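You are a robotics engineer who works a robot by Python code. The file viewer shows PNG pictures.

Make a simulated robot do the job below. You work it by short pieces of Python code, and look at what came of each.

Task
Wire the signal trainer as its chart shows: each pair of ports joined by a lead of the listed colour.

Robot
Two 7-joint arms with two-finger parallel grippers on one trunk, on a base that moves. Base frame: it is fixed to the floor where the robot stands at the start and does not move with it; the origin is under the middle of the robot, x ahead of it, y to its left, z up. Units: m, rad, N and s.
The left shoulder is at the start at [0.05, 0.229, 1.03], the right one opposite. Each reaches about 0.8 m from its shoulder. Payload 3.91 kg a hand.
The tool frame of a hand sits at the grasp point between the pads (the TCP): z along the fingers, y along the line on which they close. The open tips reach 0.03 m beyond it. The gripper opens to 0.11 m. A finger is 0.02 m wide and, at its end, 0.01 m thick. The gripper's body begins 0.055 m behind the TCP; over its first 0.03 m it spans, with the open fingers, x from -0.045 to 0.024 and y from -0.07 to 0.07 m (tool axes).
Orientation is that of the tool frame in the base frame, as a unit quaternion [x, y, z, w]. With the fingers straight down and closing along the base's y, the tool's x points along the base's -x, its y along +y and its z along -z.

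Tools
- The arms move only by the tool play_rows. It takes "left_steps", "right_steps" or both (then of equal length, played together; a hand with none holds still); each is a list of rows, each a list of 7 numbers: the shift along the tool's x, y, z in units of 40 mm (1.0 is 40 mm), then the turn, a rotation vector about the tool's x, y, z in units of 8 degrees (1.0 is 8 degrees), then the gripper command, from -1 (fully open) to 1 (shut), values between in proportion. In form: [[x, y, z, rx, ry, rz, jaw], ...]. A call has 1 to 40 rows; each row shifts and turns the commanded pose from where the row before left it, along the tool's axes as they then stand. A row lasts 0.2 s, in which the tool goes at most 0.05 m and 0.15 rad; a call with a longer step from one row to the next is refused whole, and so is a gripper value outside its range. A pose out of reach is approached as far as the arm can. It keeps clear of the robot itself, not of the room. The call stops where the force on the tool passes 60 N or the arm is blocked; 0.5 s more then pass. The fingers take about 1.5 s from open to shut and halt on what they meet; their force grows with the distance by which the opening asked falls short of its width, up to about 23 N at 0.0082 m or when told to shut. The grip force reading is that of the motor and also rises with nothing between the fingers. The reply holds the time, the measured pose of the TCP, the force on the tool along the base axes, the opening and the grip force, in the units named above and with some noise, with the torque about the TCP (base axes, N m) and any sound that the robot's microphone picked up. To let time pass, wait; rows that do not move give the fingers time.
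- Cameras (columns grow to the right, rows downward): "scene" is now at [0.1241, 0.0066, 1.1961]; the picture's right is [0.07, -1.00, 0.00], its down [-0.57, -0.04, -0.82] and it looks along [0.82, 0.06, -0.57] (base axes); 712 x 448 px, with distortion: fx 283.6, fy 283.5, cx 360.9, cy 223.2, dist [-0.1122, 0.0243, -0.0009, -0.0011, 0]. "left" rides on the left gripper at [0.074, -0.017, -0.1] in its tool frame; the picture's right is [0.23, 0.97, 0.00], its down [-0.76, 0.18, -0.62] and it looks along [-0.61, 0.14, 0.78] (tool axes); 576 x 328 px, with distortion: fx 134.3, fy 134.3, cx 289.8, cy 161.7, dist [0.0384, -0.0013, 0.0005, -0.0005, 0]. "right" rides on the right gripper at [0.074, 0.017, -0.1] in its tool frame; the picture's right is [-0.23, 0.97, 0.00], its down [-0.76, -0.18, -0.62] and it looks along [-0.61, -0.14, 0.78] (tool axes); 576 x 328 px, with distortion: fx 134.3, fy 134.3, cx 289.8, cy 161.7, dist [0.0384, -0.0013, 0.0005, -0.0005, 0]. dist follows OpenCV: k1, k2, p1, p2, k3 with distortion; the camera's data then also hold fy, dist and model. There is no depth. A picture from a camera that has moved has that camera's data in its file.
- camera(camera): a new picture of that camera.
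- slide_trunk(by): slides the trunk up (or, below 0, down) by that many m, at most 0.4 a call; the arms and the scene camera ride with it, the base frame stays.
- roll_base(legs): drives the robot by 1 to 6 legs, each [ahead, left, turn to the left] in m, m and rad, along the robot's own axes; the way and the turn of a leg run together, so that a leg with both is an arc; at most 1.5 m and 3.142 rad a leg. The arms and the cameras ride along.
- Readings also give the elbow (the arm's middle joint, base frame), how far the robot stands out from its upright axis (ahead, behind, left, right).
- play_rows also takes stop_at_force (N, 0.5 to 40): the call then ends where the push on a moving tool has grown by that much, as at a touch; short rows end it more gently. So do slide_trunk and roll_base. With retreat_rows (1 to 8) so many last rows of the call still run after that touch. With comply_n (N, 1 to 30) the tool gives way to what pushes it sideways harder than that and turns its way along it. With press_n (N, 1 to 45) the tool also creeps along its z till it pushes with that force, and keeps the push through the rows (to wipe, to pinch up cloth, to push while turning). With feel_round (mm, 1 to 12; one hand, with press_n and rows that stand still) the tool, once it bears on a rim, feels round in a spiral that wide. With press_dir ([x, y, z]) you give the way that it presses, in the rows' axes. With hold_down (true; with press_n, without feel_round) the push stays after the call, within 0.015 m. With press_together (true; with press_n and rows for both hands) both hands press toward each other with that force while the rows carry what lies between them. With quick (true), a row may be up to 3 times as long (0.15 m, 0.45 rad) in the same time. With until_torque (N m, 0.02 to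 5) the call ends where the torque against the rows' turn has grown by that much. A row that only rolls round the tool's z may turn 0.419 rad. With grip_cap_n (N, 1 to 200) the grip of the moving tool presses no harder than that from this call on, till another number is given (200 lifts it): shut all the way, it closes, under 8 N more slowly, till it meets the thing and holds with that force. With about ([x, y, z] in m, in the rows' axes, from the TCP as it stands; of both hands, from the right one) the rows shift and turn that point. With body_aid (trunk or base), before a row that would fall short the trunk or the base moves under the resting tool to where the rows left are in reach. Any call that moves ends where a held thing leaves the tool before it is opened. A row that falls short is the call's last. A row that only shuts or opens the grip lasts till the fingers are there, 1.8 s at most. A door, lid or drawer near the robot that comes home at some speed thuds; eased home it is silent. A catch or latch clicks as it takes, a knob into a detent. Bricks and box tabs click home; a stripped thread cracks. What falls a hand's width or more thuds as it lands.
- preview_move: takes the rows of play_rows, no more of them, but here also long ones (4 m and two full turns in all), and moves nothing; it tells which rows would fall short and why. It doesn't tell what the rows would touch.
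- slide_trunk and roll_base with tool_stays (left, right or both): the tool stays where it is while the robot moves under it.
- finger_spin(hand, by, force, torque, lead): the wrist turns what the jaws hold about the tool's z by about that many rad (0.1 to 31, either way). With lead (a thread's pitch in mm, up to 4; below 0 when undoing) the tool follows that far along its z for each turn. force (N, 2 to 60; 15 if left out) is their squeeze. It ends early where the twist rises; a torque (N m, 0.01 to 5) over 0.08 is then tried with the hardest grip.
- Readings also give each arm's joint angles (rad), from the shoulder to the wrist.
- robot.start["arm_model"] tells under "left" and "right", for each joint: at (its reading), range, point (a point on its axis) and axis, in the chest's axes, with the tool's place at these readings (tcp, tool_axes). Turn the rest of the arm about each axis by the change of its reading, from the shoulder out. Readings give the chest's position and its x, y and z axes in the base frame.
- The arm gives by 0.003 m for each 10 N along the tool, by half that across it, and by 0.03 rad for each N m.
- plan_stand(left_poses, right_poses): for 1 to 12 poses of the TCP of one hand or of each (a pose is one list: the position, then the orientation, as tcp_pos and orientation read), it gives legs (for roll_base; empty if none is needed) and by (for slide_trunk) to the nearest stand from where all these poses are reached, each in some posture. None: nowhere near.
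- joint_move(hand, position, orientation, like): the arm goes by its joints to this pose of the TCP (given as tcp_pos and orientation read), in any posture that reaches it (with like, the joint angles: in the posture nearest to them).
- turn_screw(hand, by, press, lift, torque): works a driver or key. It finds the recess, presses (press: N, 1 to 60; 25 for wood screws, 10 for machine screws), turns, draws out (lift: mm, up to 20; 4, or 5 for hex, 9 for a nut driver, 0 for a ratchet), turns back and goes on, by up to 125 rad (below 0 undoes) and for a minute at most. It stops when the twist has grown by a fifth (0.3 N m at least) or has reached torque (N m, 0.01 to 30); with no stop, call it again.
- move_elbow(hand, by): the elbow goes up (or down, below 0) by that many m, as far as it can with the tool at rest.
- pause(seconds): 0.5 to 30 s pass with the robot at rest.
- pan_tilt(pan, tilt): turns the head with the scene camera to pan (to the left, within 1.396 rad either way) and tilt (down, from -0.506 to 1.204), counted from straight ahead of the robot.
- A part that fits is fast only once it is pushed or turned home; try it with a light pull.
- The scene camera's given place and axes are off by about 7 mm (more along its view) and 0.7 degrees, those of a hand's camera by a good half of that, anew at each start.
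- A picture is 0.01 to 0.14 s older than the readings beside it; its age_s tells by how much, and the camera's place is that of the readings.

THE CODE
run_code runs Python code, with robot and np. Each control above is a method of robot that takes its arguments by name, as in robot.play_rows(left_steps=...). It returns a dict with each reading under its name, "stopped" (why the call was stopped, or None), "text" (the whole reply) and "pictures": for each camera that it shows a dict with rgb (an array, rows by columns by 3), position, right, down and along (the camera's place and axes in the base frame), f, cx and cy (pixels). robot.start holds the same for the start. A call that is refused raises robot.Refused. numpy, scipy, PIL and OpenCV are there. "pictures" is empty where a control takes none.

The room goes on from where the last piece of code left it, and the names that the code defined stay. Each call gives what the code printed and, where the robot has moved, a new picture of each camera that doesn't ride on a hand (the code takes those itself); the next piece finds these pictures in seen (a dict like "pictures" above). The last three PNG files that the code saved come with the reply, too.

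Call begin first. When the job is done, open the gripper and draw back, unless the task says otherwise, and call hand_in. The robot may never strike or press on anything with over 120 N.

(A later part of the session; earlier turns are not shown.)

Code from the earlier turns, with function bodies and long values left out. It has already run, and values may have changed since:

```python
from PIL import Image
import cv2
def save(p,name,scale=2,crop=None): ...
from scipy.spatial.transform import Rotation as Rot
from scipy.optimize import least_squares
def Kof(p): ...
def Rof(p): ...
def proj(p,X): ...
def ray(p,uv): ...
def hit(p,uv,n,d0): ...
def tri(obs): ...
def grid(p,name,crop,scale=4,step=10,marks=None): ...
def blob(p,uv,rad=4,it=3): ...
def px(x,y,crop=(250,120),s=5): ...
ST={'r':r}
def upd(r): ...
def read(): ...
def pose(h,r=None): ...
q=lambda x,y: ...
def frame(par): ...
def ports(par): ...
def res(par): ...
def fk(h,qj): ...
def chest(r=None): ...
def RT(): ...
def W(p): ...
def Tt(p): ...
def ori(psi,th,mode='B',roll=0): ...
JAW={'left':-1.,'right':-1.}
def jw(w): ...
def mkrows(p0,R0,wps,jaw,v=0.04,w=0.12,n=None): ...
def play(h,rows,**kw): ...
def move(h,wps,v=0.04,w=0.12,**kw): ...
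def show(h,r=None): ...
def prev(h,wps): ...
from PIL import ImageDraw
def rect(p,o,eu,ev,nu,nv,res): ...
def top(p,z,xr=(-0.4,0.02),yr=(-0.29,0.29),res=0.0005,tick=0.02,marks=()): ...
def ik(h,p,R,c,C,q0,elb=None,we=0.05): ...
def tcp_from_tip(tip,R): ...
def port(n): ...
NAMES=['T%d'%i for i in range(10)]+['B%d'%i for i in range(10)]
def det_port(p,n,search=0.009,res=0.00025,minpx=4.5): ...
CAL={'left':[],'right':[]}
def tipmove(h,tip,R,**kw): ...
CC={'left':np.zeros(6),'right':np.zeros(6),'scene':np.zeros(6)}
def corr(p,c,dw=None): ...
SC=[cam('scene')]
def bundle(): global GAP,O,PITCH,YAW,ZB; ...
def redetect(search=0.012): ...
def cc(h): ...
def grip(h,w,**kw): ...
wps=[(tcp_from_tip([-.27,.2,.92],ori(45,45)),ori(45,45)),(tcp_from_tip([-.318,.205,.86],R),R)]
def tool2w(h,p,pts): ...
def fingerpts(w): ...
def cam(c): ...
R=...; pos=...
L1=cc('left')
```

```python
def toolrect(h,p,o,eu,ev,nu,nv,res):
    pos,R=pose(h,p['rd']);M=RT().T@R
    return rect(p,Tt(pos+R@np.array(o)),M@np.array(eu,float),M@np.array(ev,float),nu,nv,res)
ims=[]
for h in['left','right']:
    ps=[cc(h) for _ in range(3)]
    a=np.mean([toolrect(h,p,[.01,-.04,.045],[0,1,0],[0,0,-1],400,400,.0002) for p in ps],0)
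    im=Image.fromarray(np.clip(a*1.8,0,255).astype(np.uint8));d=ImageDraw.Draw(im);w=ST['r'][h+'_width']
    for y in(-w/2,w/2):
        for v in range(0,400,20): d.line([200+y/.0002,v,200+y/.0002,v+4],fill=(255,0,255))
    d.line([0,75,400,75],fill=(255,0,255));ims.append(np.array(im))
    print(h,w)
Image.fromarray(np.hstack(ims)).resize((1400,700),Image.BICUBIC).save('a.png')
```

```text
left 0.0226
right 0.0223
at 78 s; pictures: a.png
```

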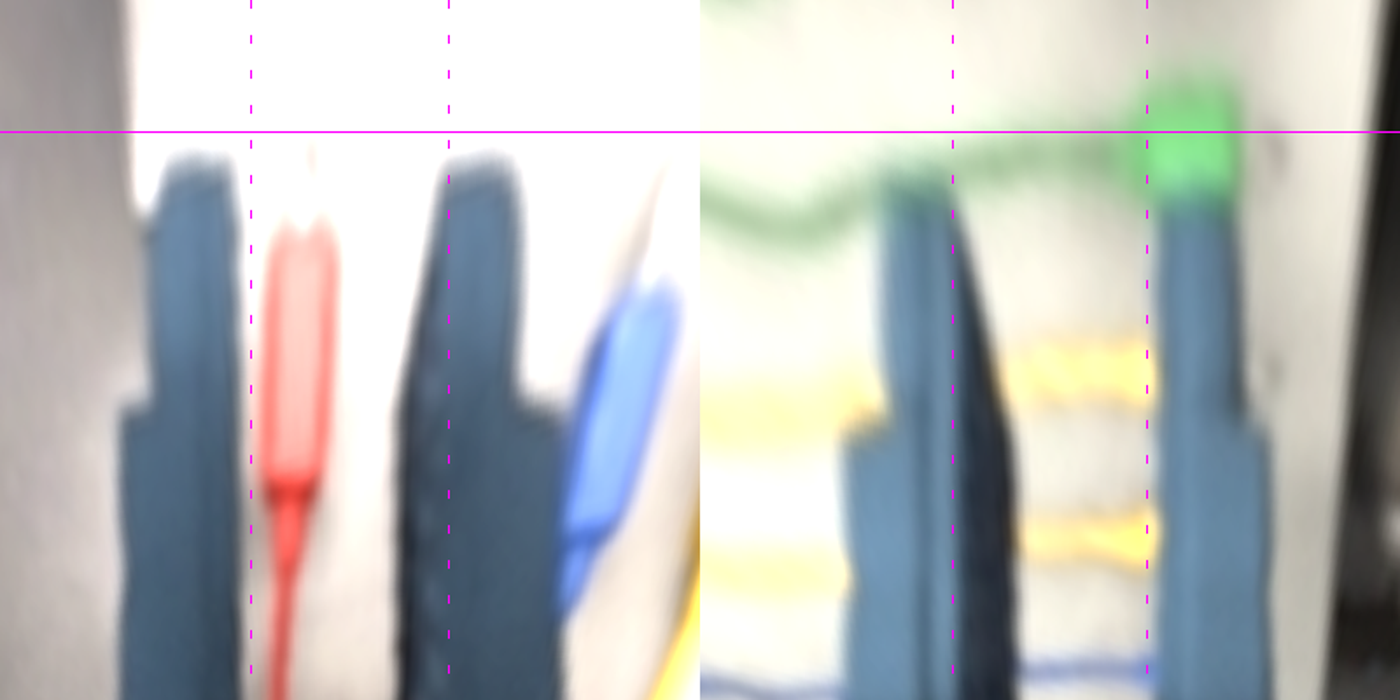

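```python
CC['left'][3]+=0.001;CC['right'][3]-=0.0008
ZT=0.7985;PW=0.012;PL=0.026;PIN=0.012
def plug_faces(c,Rp):
    # c: centre of front face (T frame), Rp: columns = pin axis, side, up
    h=PW/2;V=lambda s,a,b:c+Rp@np.array([s,a,b])
    F={'top':([V(0,h,h),V(0,-h,h),V(-PL,-h,h),V(-PL,h,h)],Rp[:,2]),'bot':([V(0,h,-h),V(0,-h,-h),V(-PL,-h,-h),V(-PL,h,-h)],-Rp[:,2]),
       'l':([V(0,h,h),V(0,h,-h),V(-PL,h,-h),V(-PL,h,h)],Rp[:,1]),'r':([V(0,-h,h),V(0,-h,-h),V(-PL,-h,-h),V(-PL,-h,h)],-Rp[:,1]),
       'f':([V(0,h,h),V(0,h,-h),V(0,-h,-h),V(0,-h,h)],Rp[:,0]),'b':([V(-PL,h,h),V(-PL,h,-h),V(-PL,-h,-h),V(-PL,-h,h)],-Rp[:,0])}
    an=np.linspace(0,2*np.pi,8,endpoint=False)
    pin=[V(s,.002*np.cos(a),.002*np.sin(a)) for s in(0,PIN) for a in an]
    rel=[V(s,rr*np.cos(a),rr*np.sin(a)) for s,rr in((-PL,.004),(-PL-.01,.0027)) for a in an]
    return F,np.array(pin),np.array(rel)
def Rz(psi): return Rot.from_euler('z',psi,degrees=True).as_matrix()
def plug_masks(p,c,Rp,box,ss=6,sig=0.9):
    u0,v0,u1,v1=box;F,pin,rel=plug_faces(c,Rp);lab=np.zeros(((v1-v0)*ss,(u1-u0)*ss),np.uint8);cp=Tt(p['position'])
    def fill(P,k):
        uv=(proj(p,W(P))-[u0-.5,v0-.5])*ss-.5
        cv2.fillConvexPoly(lab,cv2.convexHull(np.round(uv*16).astype(np.int32)),k,8,4)
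    vis={k:(cp-f[0][0])@f[1]>0 for k,f in F.items()}
    if not vis['f']: fill(pin,7)
    if not vis['b']: fill(rel,8)
    for i,(k,f) in enumerate(F.items()):
        if vis[k]: fill(np.array(f[0]),i+1)
    if vis['f']: fill(pin,7)
    if vis['b']: fill(rel,8)
    Ms=[]
    for k in range(9):
        m=(lab==k).astype(np.float32)
        if m.sum()>0: Ms.append(cv2.GaussianBlur(cv2.resize(m,(u1-u0,v1-v0),interpolation=cv2.INTER_AREA),(0,0),sig))
    return Ms
from scipy.optimize import minimize
def fit_plug(p,x,y,psi,rng=0.004,drng=6,verbose=True):
    Hh,Ww=p['rgb'].shape[:2]
    def setup(a):
        c=np.array([a[0],a[1],ZT+PW/2]);Rp=Rz(a[2])
        P=np.array([c+Rp@[s,t,b] for s in(.010,-PL-.007) for t in(-.013,.013) for b in(-.006,.006)])
        uv=proj(p,W(P));box=(max(0,int(uv[:,0].min())-3),max(0,int(uv[:,1].min())-3),min(Ww,int(uv[:,0].max())+4),min(Hh,int(uv[:,1].max())+4))
        m=np.zeros((box[3]-box[1],box[2]-box[0]),np.uint8);cv2.fillConvexPoly(m,cv2.convexHull(np.round(uv-box[:2]).astype(np.int32)),1)
        return box,m>0,p['rgb'][box[1]:box[3],box[0]:box[2]].astype(float)[m>0]
    def cost(a,S):
        box,m,I=S;Ms=plug_masks(p,np.array([a[0],a[1],ZT+PW/2]),Rz(a[2]),box)
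        A=np.stack([M[m] for M in Ms],1);co=np.linalg.solve(A.T@A+.05*np.eye(A.shape[1]),A.T@(I-I.mean(0)))
        return ((A@co+I.mean(0)-I)**2).sum()/((I-I.mean(0))**2).sum()
    a=np.array([x,y,psi]);S=setup(a)
    cand=[a+[dx,dy,dp] for dx in np.arange(-rng,rng+1e-4,.002) for dy in np.arange(-rng,rng+1e-4,.002) for dp in(-drng,0,drng)]
    a=min(cand,key=lambda b:cost(b,S));sc=np.array([.001,.001,2])
    for it in range(2):
        S=setup(a);s=minimize(lambda d:cost(a+d*sc,S),np.zeros(3),method='Nelder-Mead',options=dict(initial_simplex=np.vstack([np.zeros(3),np.eye(3)]),xatol=.05,fatol=1e-4));a=a+s.x*sc
    if verbose: print('plug',a.round(4),'res %.3f'%s.fun)
    return a,s.fun
def outline(a):
    c=np.array([a[0],a[1],0]);Rp=Rz(a[2]);return [c+Rp@[s,t,0] for s in(0,-PL) for t in(-PW/2,PW/2)]
L1=cc('left');mk=[]
for x,y in[(-.321,.226),(-.230,.220),(-.199,.214),(-.169,.214),(-.138,.214),(-.107,.225),(-.076,.225)]:
    a,e=fit_plug(L1,x,y,90);mk+=outline(a)
top(L1,ZT+PW,(-0.34,-0.05),(0.15,0.27),0.0003,0.01,mk).rotate(90,expand=True).save('a.png')
```

```text
plug [-0.3184  0.2266 87.4127] res 0.620
plug [-0.2279  0.2197 94.3675] res 0.145
plug [-0.1966  0.2135 92.7289] res 0.163
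plug [-0.1631  0.2141 83.2973] res 0.190
plug [-0.1322  0.2144 82.9959] res 0.255
plug [-0.1004  0.2257 82.8589] res 0.168
plug [-0.0733  0.226  98.4845] res 0.367
at 78 s; pictures: a.png
```

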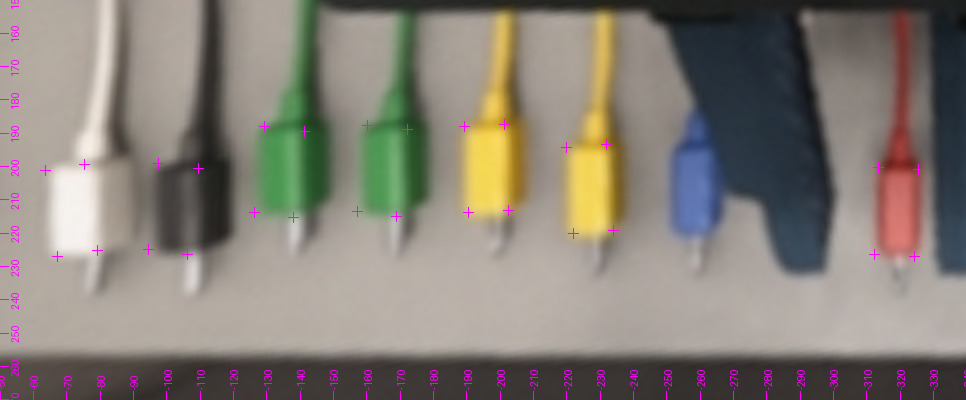

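```python
for PW in(0.012,0.013,0.014):
  for sig in(0.7,1.0,1.3):
    plug_masks.__defaults__=(6,sig)
    out=[fit_plug(L1,x,y,90,rng=0.002,drng=0,verbose=False) for x,y in[(-.228,.220),(-.197,.214),(-.166,.214),(-.135,.214),(-.104,.225)]]
    print(PW,sig,[(round(float(a[0])*1000,1),round(float(a[2]),1)) for a,e in out],np.mean([e for a,e in out]).round(3))
```

```text
0.012 0.7 [(-227.7, 94.2), (-196.6, 92.7), (-163.1, 83.4), (-132.2, 83.0), (-100.4, 83.2)] 0.193
0.012 1.0 [(-227.9, 94.1), (-196.6, 92.7), (-163.1, 83.3), (-132.1, 82.7), (-100.3, 82.7)] 0.179
0.012 1.3 [(-227.9, 94.1), (-196.6, 92.7), (-162.9, 82.9), (-131.9, 82.2), (-100.2, 82.2)] 0.177
0.013 0.7 [(-227.9, 94.3), (-197.1, 93.3), (-163.2, 82.6), (-132.6, 82.7), (-100.6, 82.4)] 0.212
0.013 1.0 [(-228.2, 94.3), (-197.0, 92.5), (-163.1, 82.5), (-132.4, 82.5), (-100.6, 82.2)] 0.195
0.013 1.3 [(-228.4, 94.5), (-197.3, 93.1), (-162.9, 82.1), (-132.1, 81.3), (-100.5, 81.9)] 0.188
0.014 0.7 [(-228.5, 94.5), (-197.6, 92.5), (-163.2, 82.0), (-133.1, 82.7), (-101.1, 82.4)] 0.24
0.014 1.0 [(-228.5, 94.5), (-198.1, 93.8), (-163.0, 81.6), (-132.8, 82.1), (-101.0, 81.8)] 0.225
0.014 1.3 [(-228.4, 94.3), (-198.5, 96.0), (-162.9, 81.4), (-132.3, 80.9), (-100.5, 80.2)] 0.234
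at 78 s; pictures: none, as the robot has not moved
```

```python
PW=0.012;plug_masks.__defaults__=(6,1.1)
def tip(h,r=None):
    p,R=pose(h,r);return Tt(p+R[:,2]*0.03)
def dirv(psi): return np.array([np.cos(np.radians(psi)),np.sin(np.radians(psi)),0])
def shift(h,d,v=0.02,**kw):
    p,R=pose(h);return move(h,[(p+RT()@np.array(d,float),R)],v=v,**kw)
TH=50
tipmove('left',np.array([-.320,.226,ZT+0.04])-0.045*dirv(90),ori(90,TH));read()
p=cc('left');a,e=fit_plug(p,-.320,.226,90,drng=0)
top(p,ZT+PW,(-0.35,-0.27),(0.17,0.26),0.0002,0.01,outline(a)).save('a.png')
ctr=np.array([a[0],a[1],0])-0.013*dirv(a[2]);g=ctr+0.003*dirv(90)
tipmove('left',[g[0],g[1],ZT+0.03],ori(90,TH),v=0.02)
print(tip('left'))
r=shift('left',[0,0,-0.016],v=0.008,stop_at_force=4);print(tip('left'),r['left_wrist_force'])
p=cc('left');save(p,'b.png',6,(240,110,360,200))
```

```text
plug [-0.3182  0.2254 88.2647] res 0.317
[-0.3185  0.215   0.8278]
[-0.3195  0.2153  0.8115] [0.3, 0.1, -0.3]
at 81 s; pictures: scene, a.png, b.png
```

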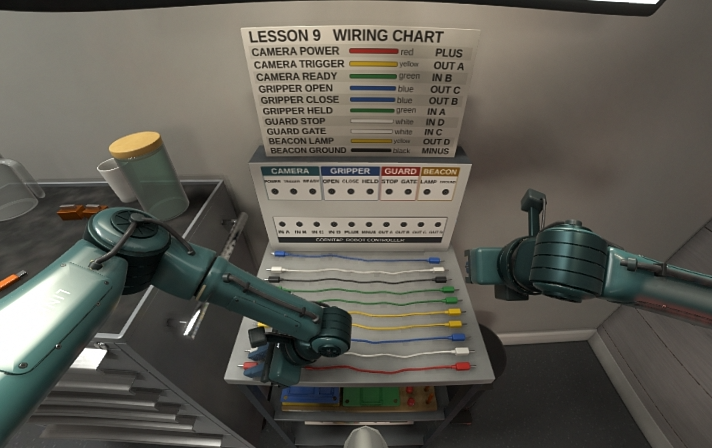

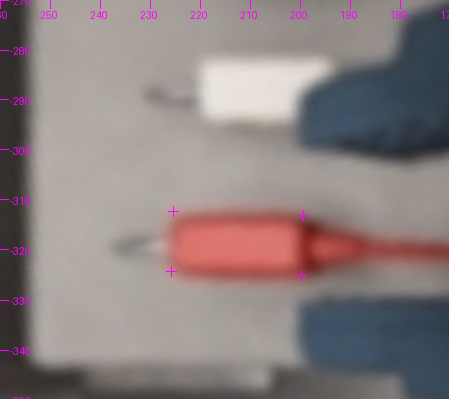

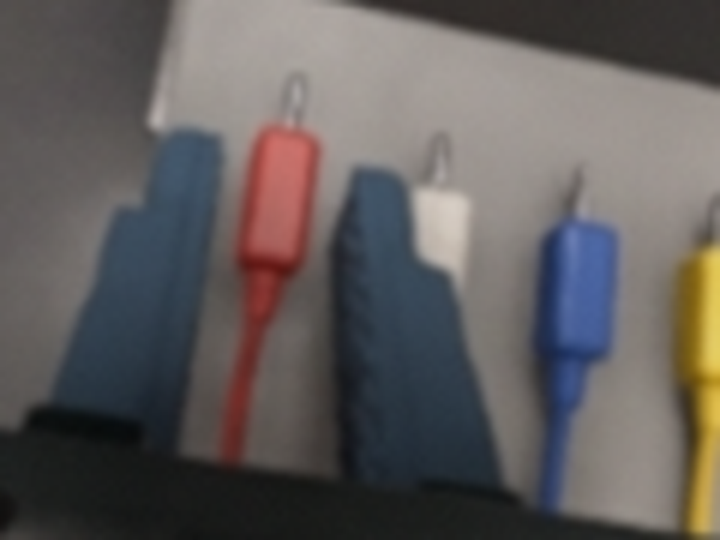

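```python
r=shift('left',[0,0,-0.012],v=0.001,stop_at_force=3);print(tip('left'),r['left_wrist_force']);print(r['text'][:300])
r=read();print(tip('left'),r['left_wrist_force'],r['left_moment'])
p=cc('left');save(p,'b.png',6,(240,110,360,200))
```

```text
STOP left stopped in row 7 (left hand): the force on the tool changed by as much as was asked; the commanded pose now lies on the row's line, as far along as the tool got
[-0.3199  0.2163  0.8073] [-0.1, -0.3, -0.2]
clock: 82.5
left_tcp_pos: [0.6685, 0.184, 0.8265]
left_orientation: [0.585, 0.691, 0.273, -0.325]
left_wrist_force: [-0.1, -0.3, -0.2]
left_moment: [0.02, -0.02, 0.02]
left_width: 0.0225
left_grip_force: 0.0
left_joint angles: [1.374, 0.239, -2.208, 1.689, 1.295, -1.812, 0.054]
left_elbow: [0.651, 0
[-0.3198  0.2162  0.8073] [0.0, -0.3, -0.8] [0.03, 0.02, 0.01]
at 83 s; pictures: scene, b.png
```

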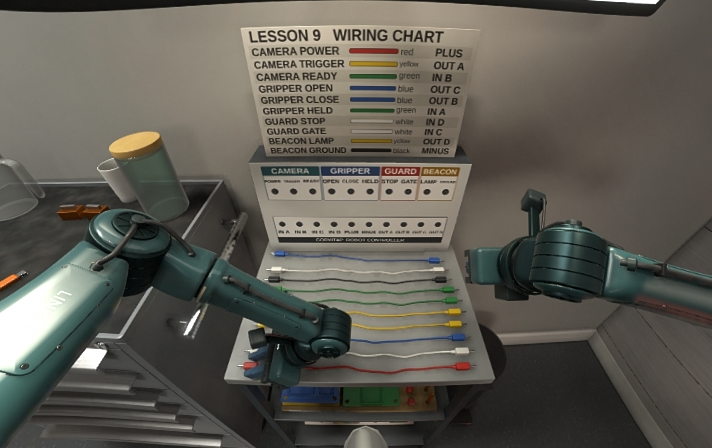

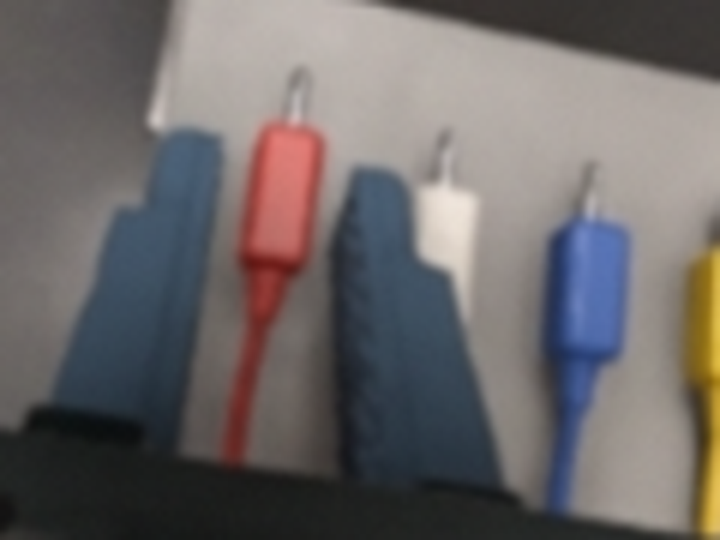

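```python
ZT=0.799
r=grip('left',0.0);r=read();print(r['left_width'],r['left_grip_force'],r['left_wrist_force'],tip('left'))
p=cc('left');G0=p;save(p,'a.png',6,(240,110,360,200))
r=shift('left',[0,-0.003,0.02],v=0.01)
r=shift('left',[0,-0.015,0.03],v=0.01);r=read();print(r['left_width'],r['left_grip_force'],r['left_wrist_force'],tip('left'))
p=cc('left');save(p,'b.png',6,(240,110,360,200))
p=cc('right');save(p,'c.png',2.2)
```

```text
0.012 23.3 [0.4, 0.4, 0.0] [-0.3211  0.2154  0.8071]
0.012 22.9 [0.3, 0.4, -0.3] [-0.3196  0.1988  0.859 ]
at 87 s; pictures: scene, a.png, b.png, c.png
```

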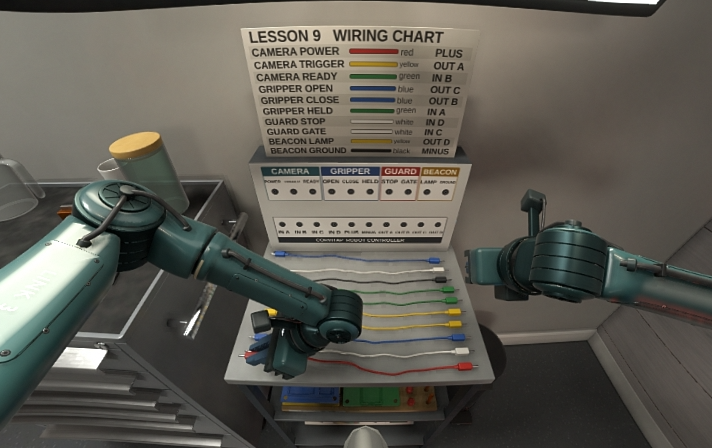

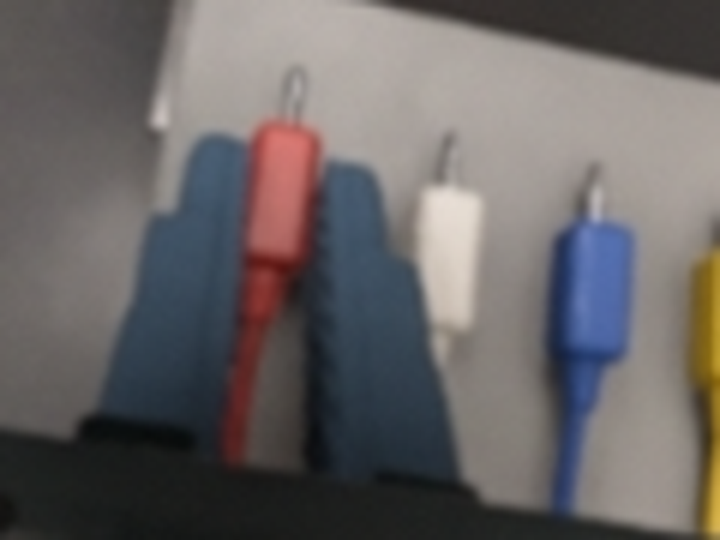

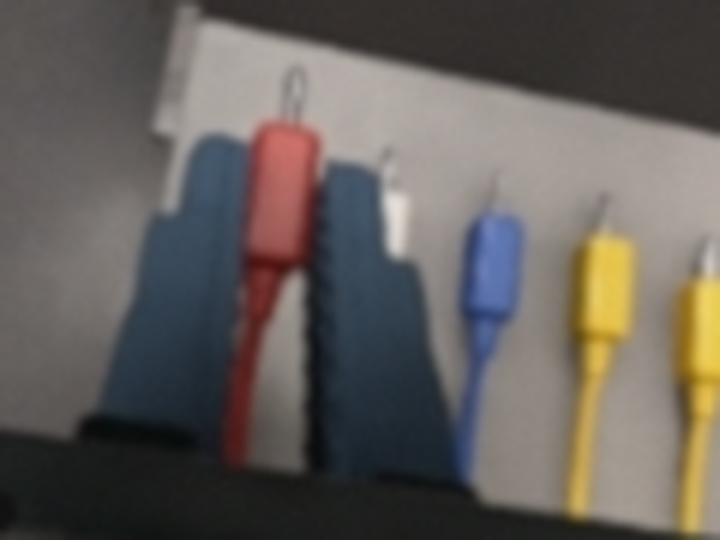

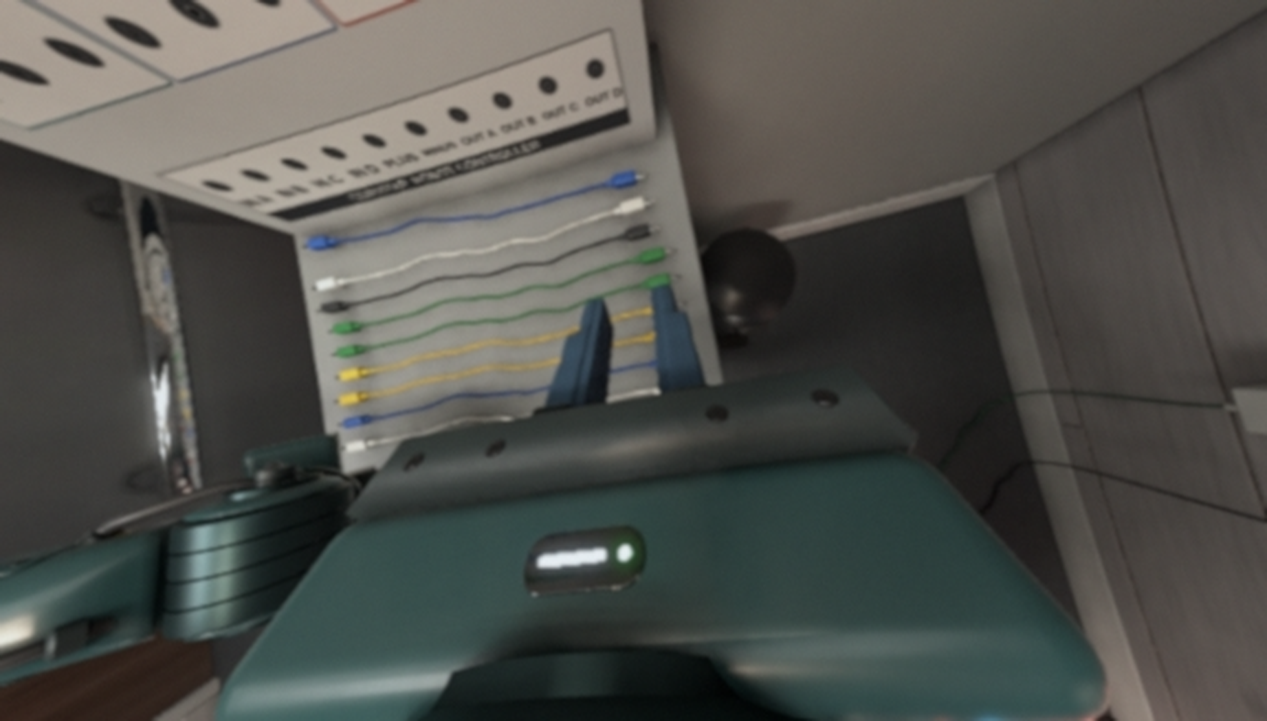

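```python
def wp(t,psi,th=None):
    R=ori(psi,th or TH);return (tcp_from_tip(t,R),R)
wps=[wp([-.30,.203,.865],67),wp([-.28,.192,.87],45),wp([-.26,.175,.87],22),wp([-.245,.155,.87],0)]
print(prev('left',wps))
r=move('left',wps,v=0.02,w=0.1);show('left');read()
S=cc('scene');save(S,'a.png',3.5,(200,230,510,420))
```

```text
every row is in reach
left T [-0.2688  0.1546  0.8876] psi -0.4 th 50.0 yz -0.001 F [-0.7899 -0.4754 -0.3   ] w 0.012 q [ 1.58  0.58 -2.42  2.28  0.12 -1.4  -0.9 ] elb [-0.351  0.383  1.191]
at 91 s; pictures: scene, a.png
```

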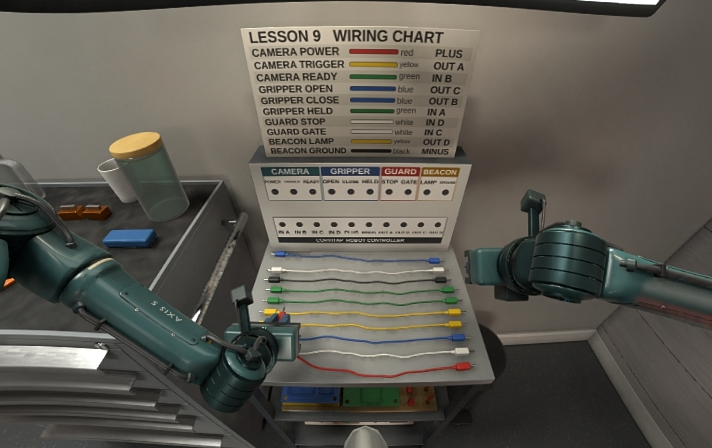

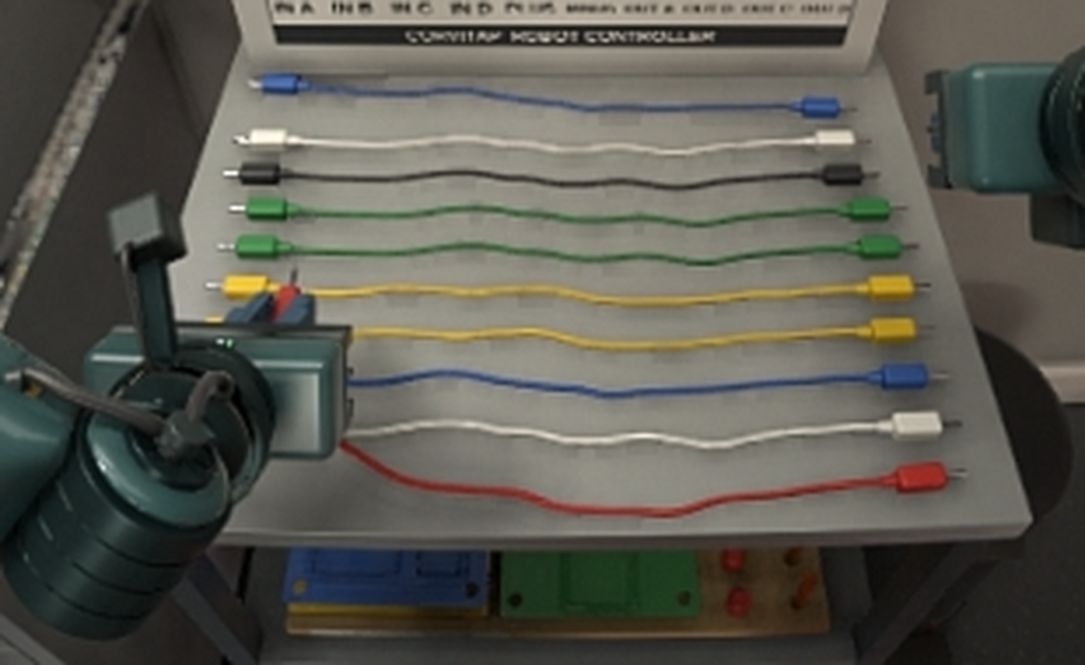

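```python
f=Tt(hit(S,[px(946,476,(200,230),3.5),px(897,478,(200,230),3.5)],[0,0,1],ZT+.009));print(f)
a,e=fit_plug(S,f[0,0],f[0,1],-85,drng=0)
hov=np.array([a[0],a[1],ZT+0.04])-0.045*dirv(-85)
wps=[wp([-.25,-.21,.93],-40),wp(hov+[0,-.02,.04],-85),wp(hov,-85)]
print(prev('right',wps))
r=move('right',wps);show('right');show('left');read()
p=cc('right');a,e=fit_plug(p,a[0],a[1],-85,drng=0)
top(p,ZT+PW,(-0.35,-0.27),(-0.27,-0.17),0.0002,0.01,outline(a)).save('a.png')
```

```text
[[-0.3214 -0.2167  0.808 ]
 [-0.3214 -0.1883  0.808 ]]
plug [ -0.3208  -0.2152 -87.5614] res 0.115
every row is in reach
right T [-0.3248 -0.1461  0.8588] psi -85.1 th 50.2 yz -0.003 F [0.3799 1.0515 0.6   ] w 0.0223 q [ 1.45  0.1  -2.18  1.73  1.37 -1.85  0.06] elb [-0.32  -0.248  1.154]
left T [-0.2692  0.1542  0.8877] psi -0.3 th 50.0 yz 0.001 F [-0.2958  0.0498 -0.6   ] w 0.012 q [ 1.59  0.59 -2.42  2.29  0.14 -1.41 -0.91] elb [-0.353  0.39   1.189]
plug [ -0.3191  -0.2143 -87.1949] res 0.244
at 95 s; pictures: scene, a.png
```

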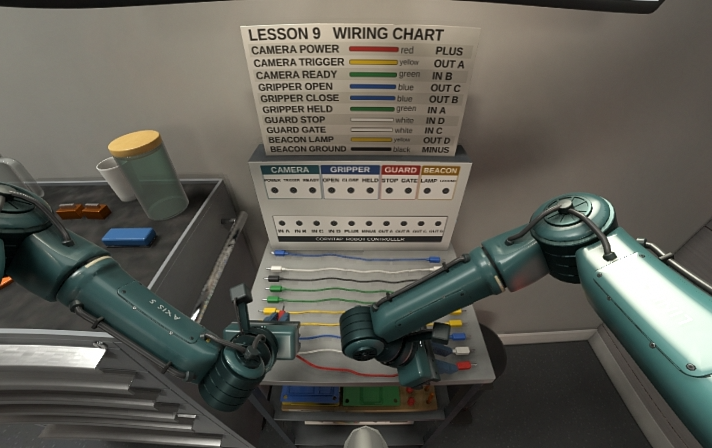

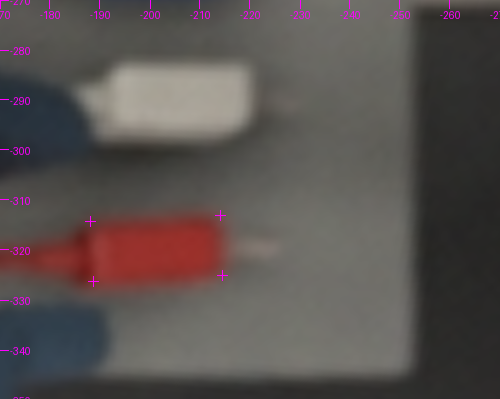

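```python
HELD={}
def toolaxes(th):
    t=np.radians(th);ax=np.array([np.cos(t),0,np.sin(t)]);up=np.array([np.sin(t),0,-np.cos(t)])
    return ax,np.cross(up,ax),up   # pin axis, left, up in tool axes
def inhand_img(h,p,s0=None):
    H=HELD[h];ax,lf,up=toolaxes(H['th']);res=.00015
    o=np.array([0,0,.03])+H['dz']*up
    a=toolrect(h,p,o+.032*ax+.02*lf,-lf,-ax,267,400,res)
    im=Image.fromarray(a);d=ImageDraw.Draw(im)
    for s in(H['s'],H['s']+PIN):
        v=(.032-s)/res;d.line([100,v,112,v],fill=(255,0,255));d.line([154,v,166,v],fill=(255,0,255))
    d.line([133,0,133,25],fill=(255,0,255));d.line([133,370,133,400],fill=(255,0,255))
    return im
def hcat(ims):
    Wd=sum(i.width for i in ims);Hh=max(i.height for i in ims);o=Image.new('RGB',(Wd,Hh));x=0
    for i in ims:o.paste(i,(x,0));x+=i.width
    return o
def grasp(h,a,psi=None,th=None,sb=0.010):
    th=th or TH;psi=a[2] if psi is None else psi
    ctr=np.array([a[0],a[1],0])-0.013*dirv(a[2]);g=ctr+(0.013-sb)*dirv(psi)
    zc=ZT+0.01*np.sin(np.radians(th))
    tipmove(h,[g[0],g[1],ZT+0.03],ori(psi,th),v=0.02)
    p0,R0=pose(h);t=tip(h)
    r=shift(h,[0,0,zc+0.004-t[2]],v=0.006,stop_at_force=4)
    if r['stopped']: print('early contact',tip(h));return False
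    rows=mkrows(*pose(h),[(pose(h)[0]+[0,0,-0.009],pose(h)[1])],JAW[h],v=0.001)
    r=upd(robot.play_rows(**{h+'_steps':rows},stop_at_force=3))
    t=tip(h);print('touch',t,'exp',round(zc,4),bool(r['stopped']),r[h+'_wrist_force'])
    if not r['stopped'] or abs(t[2]-zc)>0.0035: return False
    grip(h,0.0);r=read();print('grip',r[h+'_width'],r[h+'_grip_force'],r[h+'_wrist_force'])
    HELD[h]=dict(th=th,dz=PW/2-0.01*np.sin(np.radians(th))-0.0004,s=sb)
    return 0.0105<r[h+'_width']<0.0135
HELD['left']=dict(th=50,dz=-0.002,s=0.010)
ok=grasp('right',a,-86.5);print(ok)
if ok:
    shift('right',[0,0.003,0.02],v=0.01);read()
    hcat([inhand_img(h,cc(h)) for h in('left','right')]).save('a.png')
```

```text
touch [-0.321  -0.2053  0.8073] exp 0.8067 True [-0.8, -0.4, 0.6]
grip 0.012 22.8 [0.1, 0.1, -0.5]
True
at 102 s; pictures: scene, a.png
```

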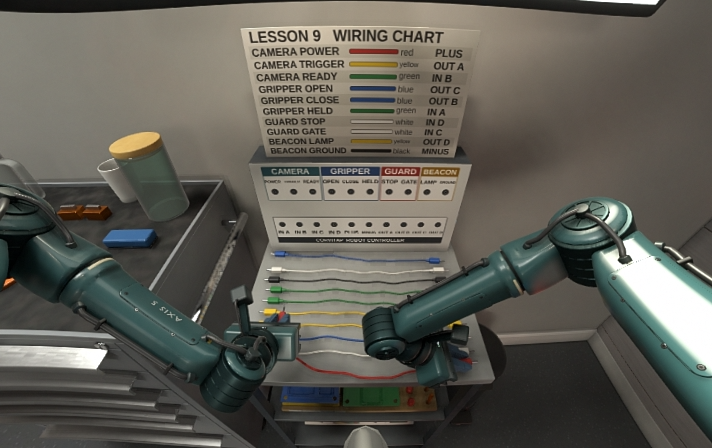

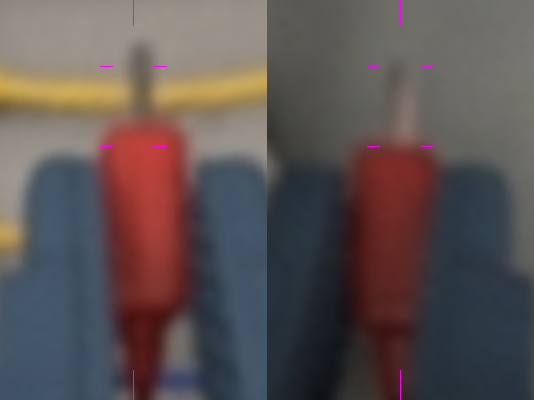

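```python
CC['left'][3]-=0.0011;PIN=0.0145
HELD['left']['s']=0.011;HELD['right']['s']=0.008
def move2(wl,wr,v=0.03,w=0.1,**kw):
    (pl,Rl),(pr,Rr)=pose('left'),pose('right');L=[];Rr_=[]
    for a,b in zip(wl,wr):
        a=a or (pl,Rl);b=b or (pr,Rr)
        n=max(len(mkrows(pl,Rl,[a],0,v,w)),len(mkrows(pr,Rr,[b],0,v,w)))
        L+=mkrows(pl,Rl,[a],JAW['left'],n=n);Rr_+=mkrows(pr,Rr,[b],JAW['right'],n=n);(pl,Rl),(pr,Rr)=a,b
    for i in range(0,len(L),40):
        r=upd(robot.play_rows(left_steps=L[i:i+40],right_steps=Rr_[i:i+40],**kw))
        if r['stopped']: print('STOP',r['stopped']);break
    return r
move('right',[wp([-.315,-.19,.86],-85),wp([-.30,-.185,.87],-67),wp([-.28,-.175,.87],-45),wp([-.26,-.16,.87],-22),wp([-.245,-.14,.87],0)],v=0.02,w=0.1)
move2([wp([-.22,.15,.97],0)],[wp([-.22,-.13,.97],0)])
move2([wp([-.15,.198,1.0],0)],[wp([-.15,-0.01,.96],0)])
show('left');show('right');read()
S=cc('scene');save(S,'a.png',3.5,(200,180,510,420))
```

```text
left T [-0.1726  0.1984  1.022 ] psi 0.2 th 49.9 yz -0.000 F [-0.3612  0.2637 -0.2   ] w 0.012 q [ 1.83  0.91 -2.1   2.21  0.56 -1.14 -1.46] elb [-0.42   0.463  1.247]
right T [-0.1735 -0.0105  0.9788] psi -0.3 th 50.0 yz 0.004 F [-0.164   0.2304  0.4   ] w 0.012 q [ 1.65  0.24 -1.99  1.89  0.62 -1.37 -1.22] elb [-0.32  -0.285  1.219]
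at 110 s; pictures: scene, a.png
```

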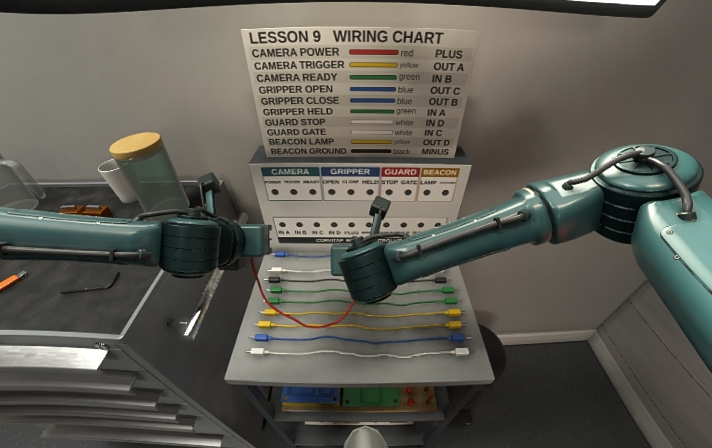

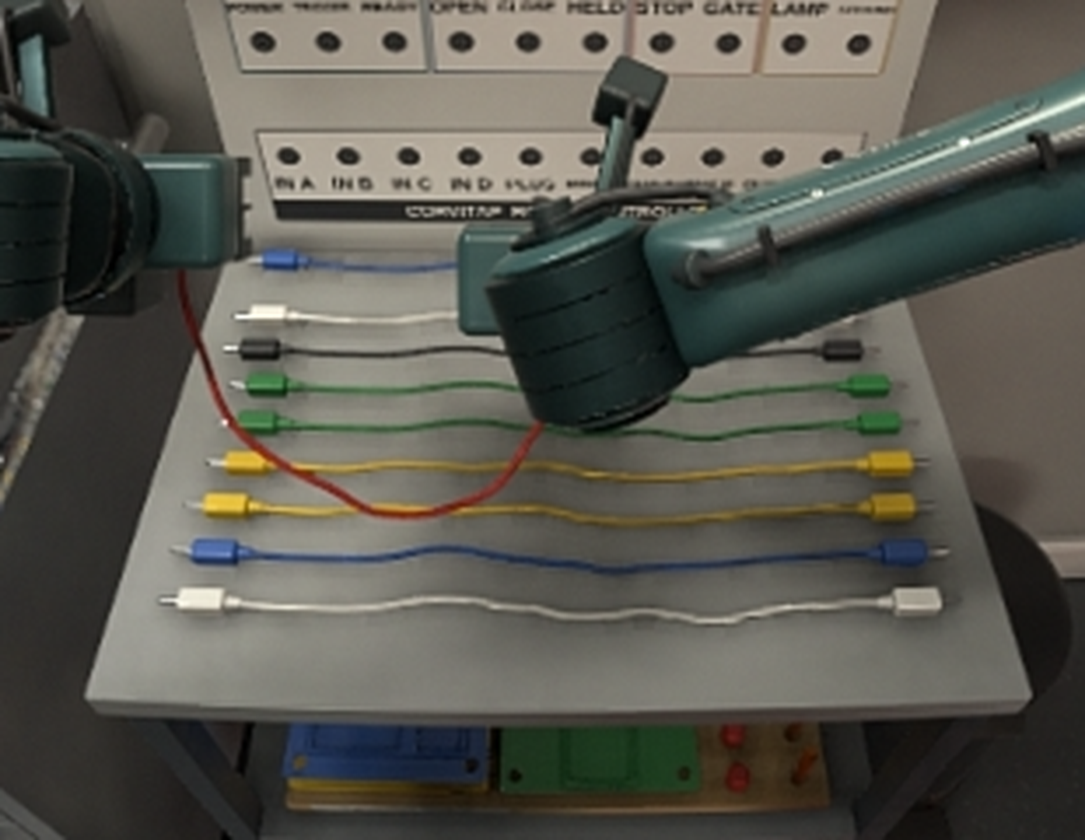

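```python
def pre(h,n,gap):
    H=HELD[h];t=port(n)+[-(H['s']+PIN+gap),0,-H['dz']];return wp(t,0,H['th'])
def localize(h,nimg=2,search=0.006):
    ps=[cc(h) for _ in range(nimg)];p=ps[0];p['rgb']=np.mean([q['rgb'] for q in ps],0).astype(np.uint8)
    D={n:det_port(p,n,search,minpx=4) for n in NAMES};D={n:d for n,d in D.items() if d and d[2]>0.85};ns=list(D)
    if len(ns)<2: print('few ports',ns);return p,np.zeros(6)
    def f(dw):
        pc=corr(p,CC[h],dw)
        return np.r_[(proj(pc,W([port(n) for n in ns]))-[D[n][0] for n in ns]).ravel()/0.2,dw/np.array([.002]*3+[.0015]*3)]
    s=least_squares(f,np.zeros(6),x_scale=.001,loss='soft_l1')
    print(h,'ports',ns,'rms %.2f'%s.fun[:-6].std(),'dpos(T) mm',(RT().T@s.x[3:]*1000).round(1),'rot',(s.x[:3]*1000).round(1))
    p['dw']=s.x;return p,s.x
def pin_T(h,p=None,dw=None):
    H=HELD[h];ax,lf,up=toolaxes(H['th']);pos,R=pose(h,p['rd'] if p else None)
    X=pos+R@(np.array([0,0,.03])+H['dz']*up+(H['s']+PIN)*ax+H.get('dy',0)*lf);A=R@ax
    if dw is not None:
        Q=Rot.from_rotvec(dw[:3]).as_matrix();X=p['position']+dw[3:]+Q@(X-p['position']);A=Q@A
    return Tt(X),RT().T@A
def handview(h,p,sc=5,box=None):
    box=box or (225,75,355,185)
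    return Image.fromarray(p['rgb']).crop(box).resize(((box[2]-box[0])*sc,(box[3]-box[1])*sc),Image.BICUBIC)
move2([pre('left','T0',0.05)],[pre('right','B4',0.03)])
move('right',[pre('right','B4',0.010)],v=0.01);read()
p,dw=localize('right');X,A=pin_T('right',p,dw);print('pin-port mm',((X-port('B4'))*1000).round(1),A)
hcat([handview('right',p),inhand_img('right',p)]).save('a.png')
save(cc('left'),'b.png',2)
```

```text
right ports ['T2', 'B0', 'B1', 'B2', 'B3', 'B4', 'B5', 'B6', 'B7', 'B8', 'B9'] rms 0.37 dpos(T) mm [-1.4 -0.2 -1.5] rot [ 0.6 -0.3  2. ]
pin-port mm [-11.3   0.8  -1.2] [ 1.     -0.0002  0.0068]
at 113 s; pictures: scene, a.png, b.png
```

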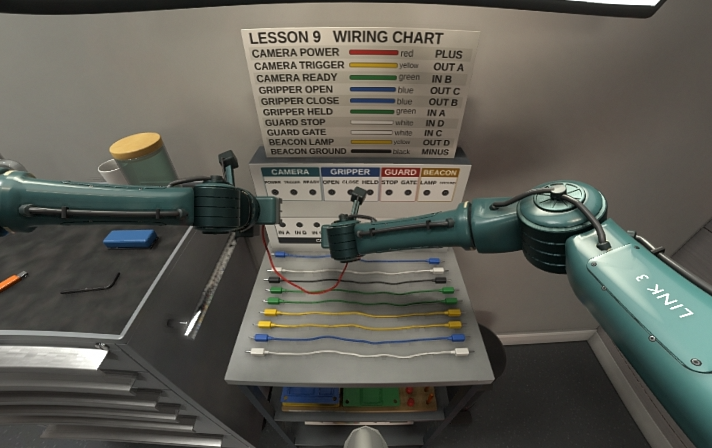

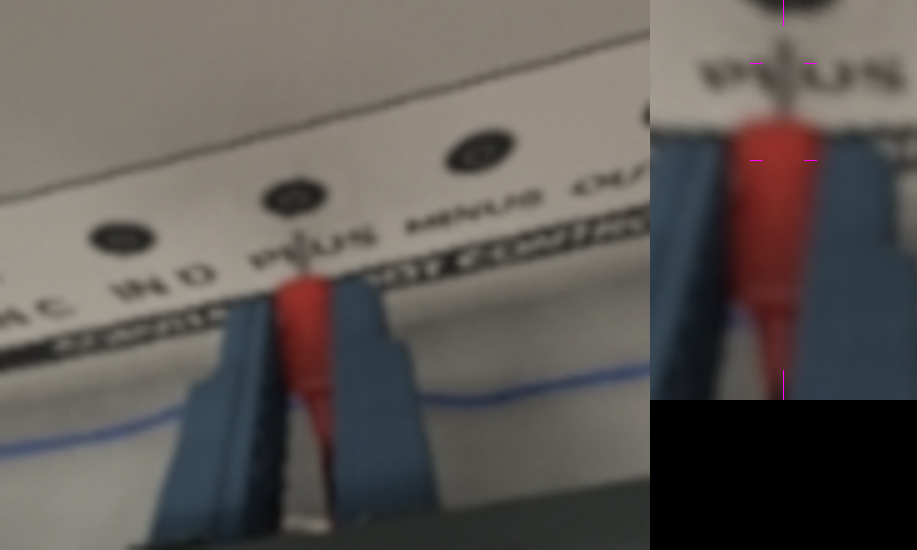

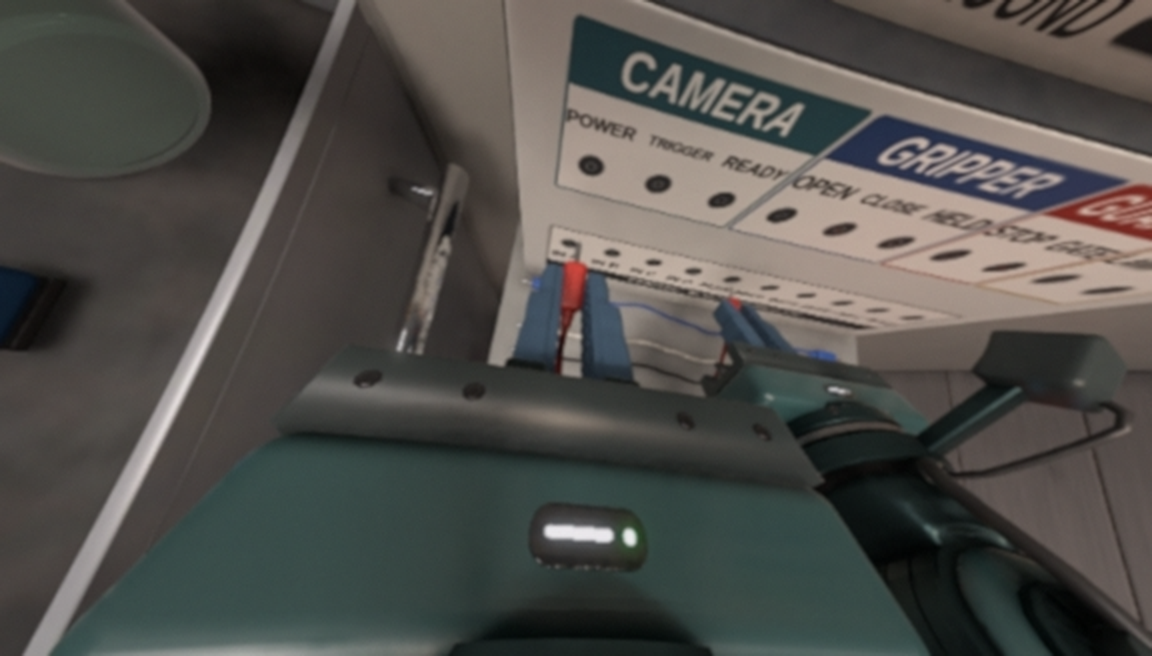

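```python
pos,R=pose('right',p['rd']);print((p['raw']['position']-pos)@R,(p['position']-pos)@R,(Rof(p)@R).ravel())
for i in range(2):
    read();q=cc('right');pos,R=pose('right');print((q['raw']['position']-pos)@R,(q['position']-pos)@R,(Rof(q)@R).ravel(),tip('right'))
print(HELD,CC)
hcat([inhand_img('right',p),inhand_img('right',q),inhand_img('left',cc('left'))]).save('a.png')
```

```text
[ 0.075   0.0171 -0.1009] [ 0.0742  0.0201 -0.1056] [-0.2285  0.9735 -0.0055 -0.7612 -0.1822 -0.6224 -0.6069 -0.138   0.7827]
[ 0.075  0.017 -0.101] [ 0.0741  0.02   -0.1057] [-0.2286  0.9735 -0.0056 -0.7612 -0.1823 -0.6223 -0.6069 -0.138   0.7828] [-0.0324  0.0228  0.9006]
[ 0.075  0.017 -0.101] [ 0.0741  0.02   -0.1057] [-0.2286  0.9735 -0.0056 -0.7613 -0.1823 -0.6223 -0.6068 -0.138   0.7828] [-0.0324  0.0228  0.9006]
{'left': {'th': 50, 'dz': -0.002, 's': 0.011}, 'right': {'th': 50, 'dz': np.float64(-0.0020604444311897807), 's': 0.008}} {'left': array([-0.0033, -0.0023, -0.0004,  0.003 ,  0.0005, -0.0009]), 'right': array([ 0.0005,  0.0039,  0.0026,  0.0031,  0.003 , -0.0036]), 'scene': array([-0.0049, -0.0035, -0.0112, -0.001 , -0.008 ,  0.0038])}
at 114 s; pictures: scene, a.png
```

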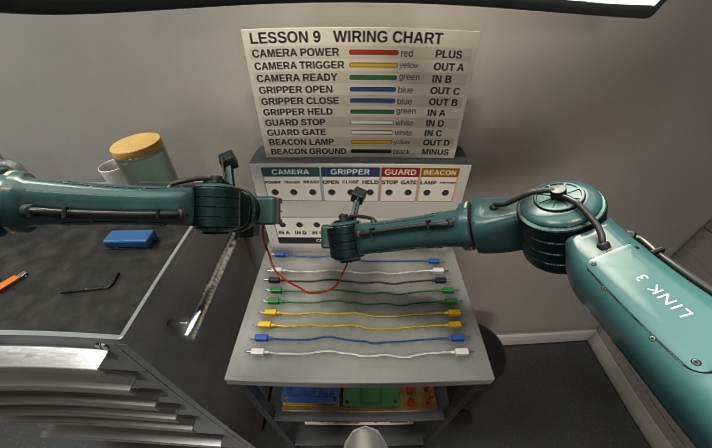

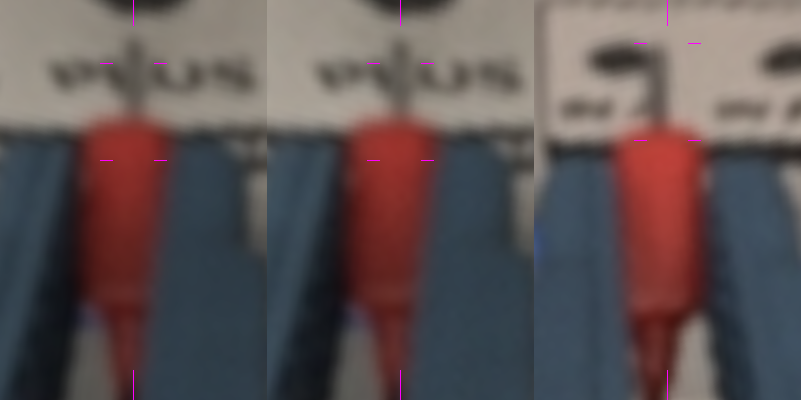

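```python
def cr(p,box=(200,100,420,260),s=3): return Image.fromarray(p['rgb']).crop(box).resize(((box[2]-box[0])*s,(box[3]-box[1])*s),Image.BICUBIC)
hcat([cr(ps[0]),cr(q)]).save('a.png')
for P in[ps[0],q]:
    pos,R=pose('right',P['rd']);print((P['raw']['position']-pos)@R,(Rof(P)@R).ravel(),proj(P,tool2w('right',P,[[.01,0,.03],[0,0,0]])))
```

```text
[ 0.0717  0.0161 -0.0997] [-0.2277  0.9737 -0.0045 -0.76   -0.1806 -0.6244 -0.6088 -0.1387  0.7811] [[284.0609 129.8865]
 [285.8395 153.3874]]
[ 0.075  0.017 -0.101] [-0.2286  0.9735 -0.0056 -0.7613 -0.1823 -0.6223 -0.6068 -0.138   0.7828] [[284.7405 132.6244]
 [286.6038 155.8444]]
at 114 s; pictures: a.png
```

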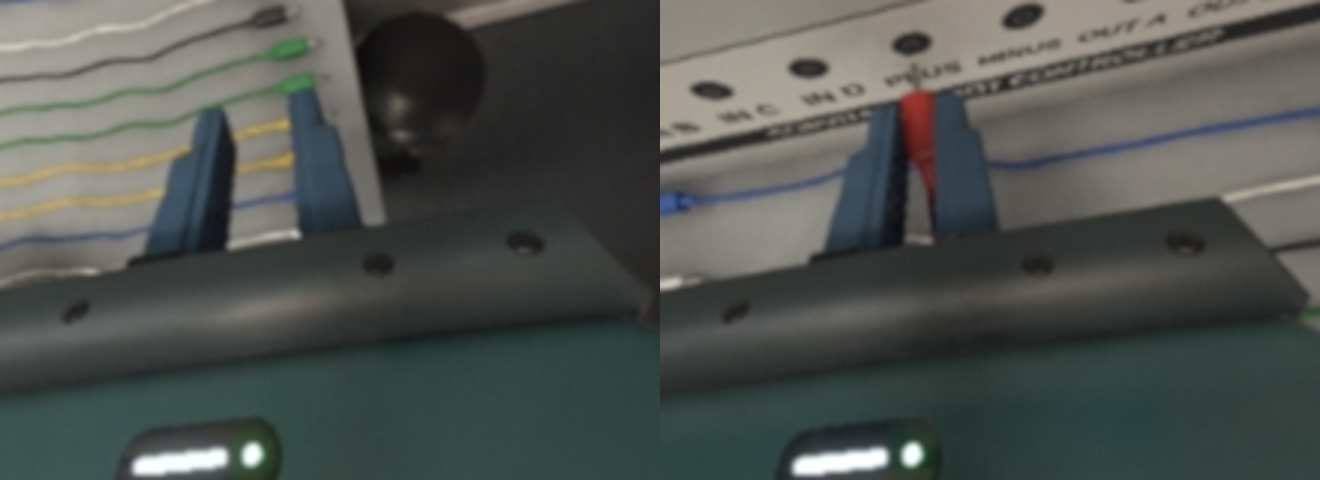

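```python
MOUNT={}
for h,sg in(('left',-1),('right',1)):
    al=np.array([-.607,-sg*.1417,.782]);al/=np.linalg.norm(al);ri=np.array([-sg*.1417,.607,0]);ri/=np.linalg.norm(ri)
    MOUNT[h]=(np.array([.0743,sg*.0172,-.1003]),np.c_[ri,np.cross(al,ri),al])
def campose(h,p):
    raw=p['raw'];Rc=np.array([raw['right'],raw['down'],raw['along']]).T;U,_,Vt=np.linalg.svd(Rc);R=U@Vt@MOUNT[h][1].T
    return raw['position']-R@MOUNT[h][0],R
CMD={}
def rpose(h,r=None):
    r=r or ST['r'];return np.array(r[h+'_tcp_pos'],float),Rot.from_quat(r[h+'_orientation']).as_matrix()
def pose(h,r=None):
    if r is not None and 'tool' in r: return r['tool']
    pr=rpose(h,r)
    if r is None and h in CMD:
        if np.linalg.norm(CMD[h][0]-pr[0])<0.006 and Rot.from_matrix(CMD[h][1].T@pr[1]).magnitude()<0.03: return CMD[h]
        print('note: %s is off its aim by'%h,(RT().T@(pr[0]-CMD[h][0])).round(4),round(Rot.from_matrix(CMD[h][1].T@pr[1]).magnitude(),3));del CMD[h]
    return pr
def cc(h):
    p=corr(cam(h),CC[h])
    if h!='scene': p['rd']['tool']=campose(h,p);CMD[h]=p['rd']['tool']
    return p
def move(h,wps,v=0.04,w=0.12,**kw):
    p,R=pose(h);r=play(h,mkrows(p,R,wps,JAW[h],v,w),**kw)
    if r['stopped']: CMD.pop(h,None)
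    else: CMD[h]=(np.array(wps[-1][0]),wps[-1][1])
    return r
_m2=move2
def move2(wl,wr,**kw):
    P={h:pose(h) for h in('left','right')};r=_m2(wl,wr,**kw)
    for h,ws in(('left',wl),('right',wr)):
        ws=[a for a in ws if a]
        if r['stopped']: CMD.pop(h,None)
        else: CMD[h]=ws[-1] if ws else P[h]
    return r
ims=[]
for h in('left','right'):
    p=cc(h);print(h,Tt(campose(h,p)[0])-Tt(rpose(h)[0]),Rot.from_matrix(campose(h,p)[1].T@rpose(h)[1]).as_rotvec());ims.append(inhand_img(h,p))
hcat(ims).save('a.png')
```

```text
left [-0.0012  0.0002  0.0003] [0.001  0.0005 0.0004]
right [0.     0.0003 0.001 ] [ 0.0011 -0.0005 -0.0016]
at 114 s; pictures: a.png
```

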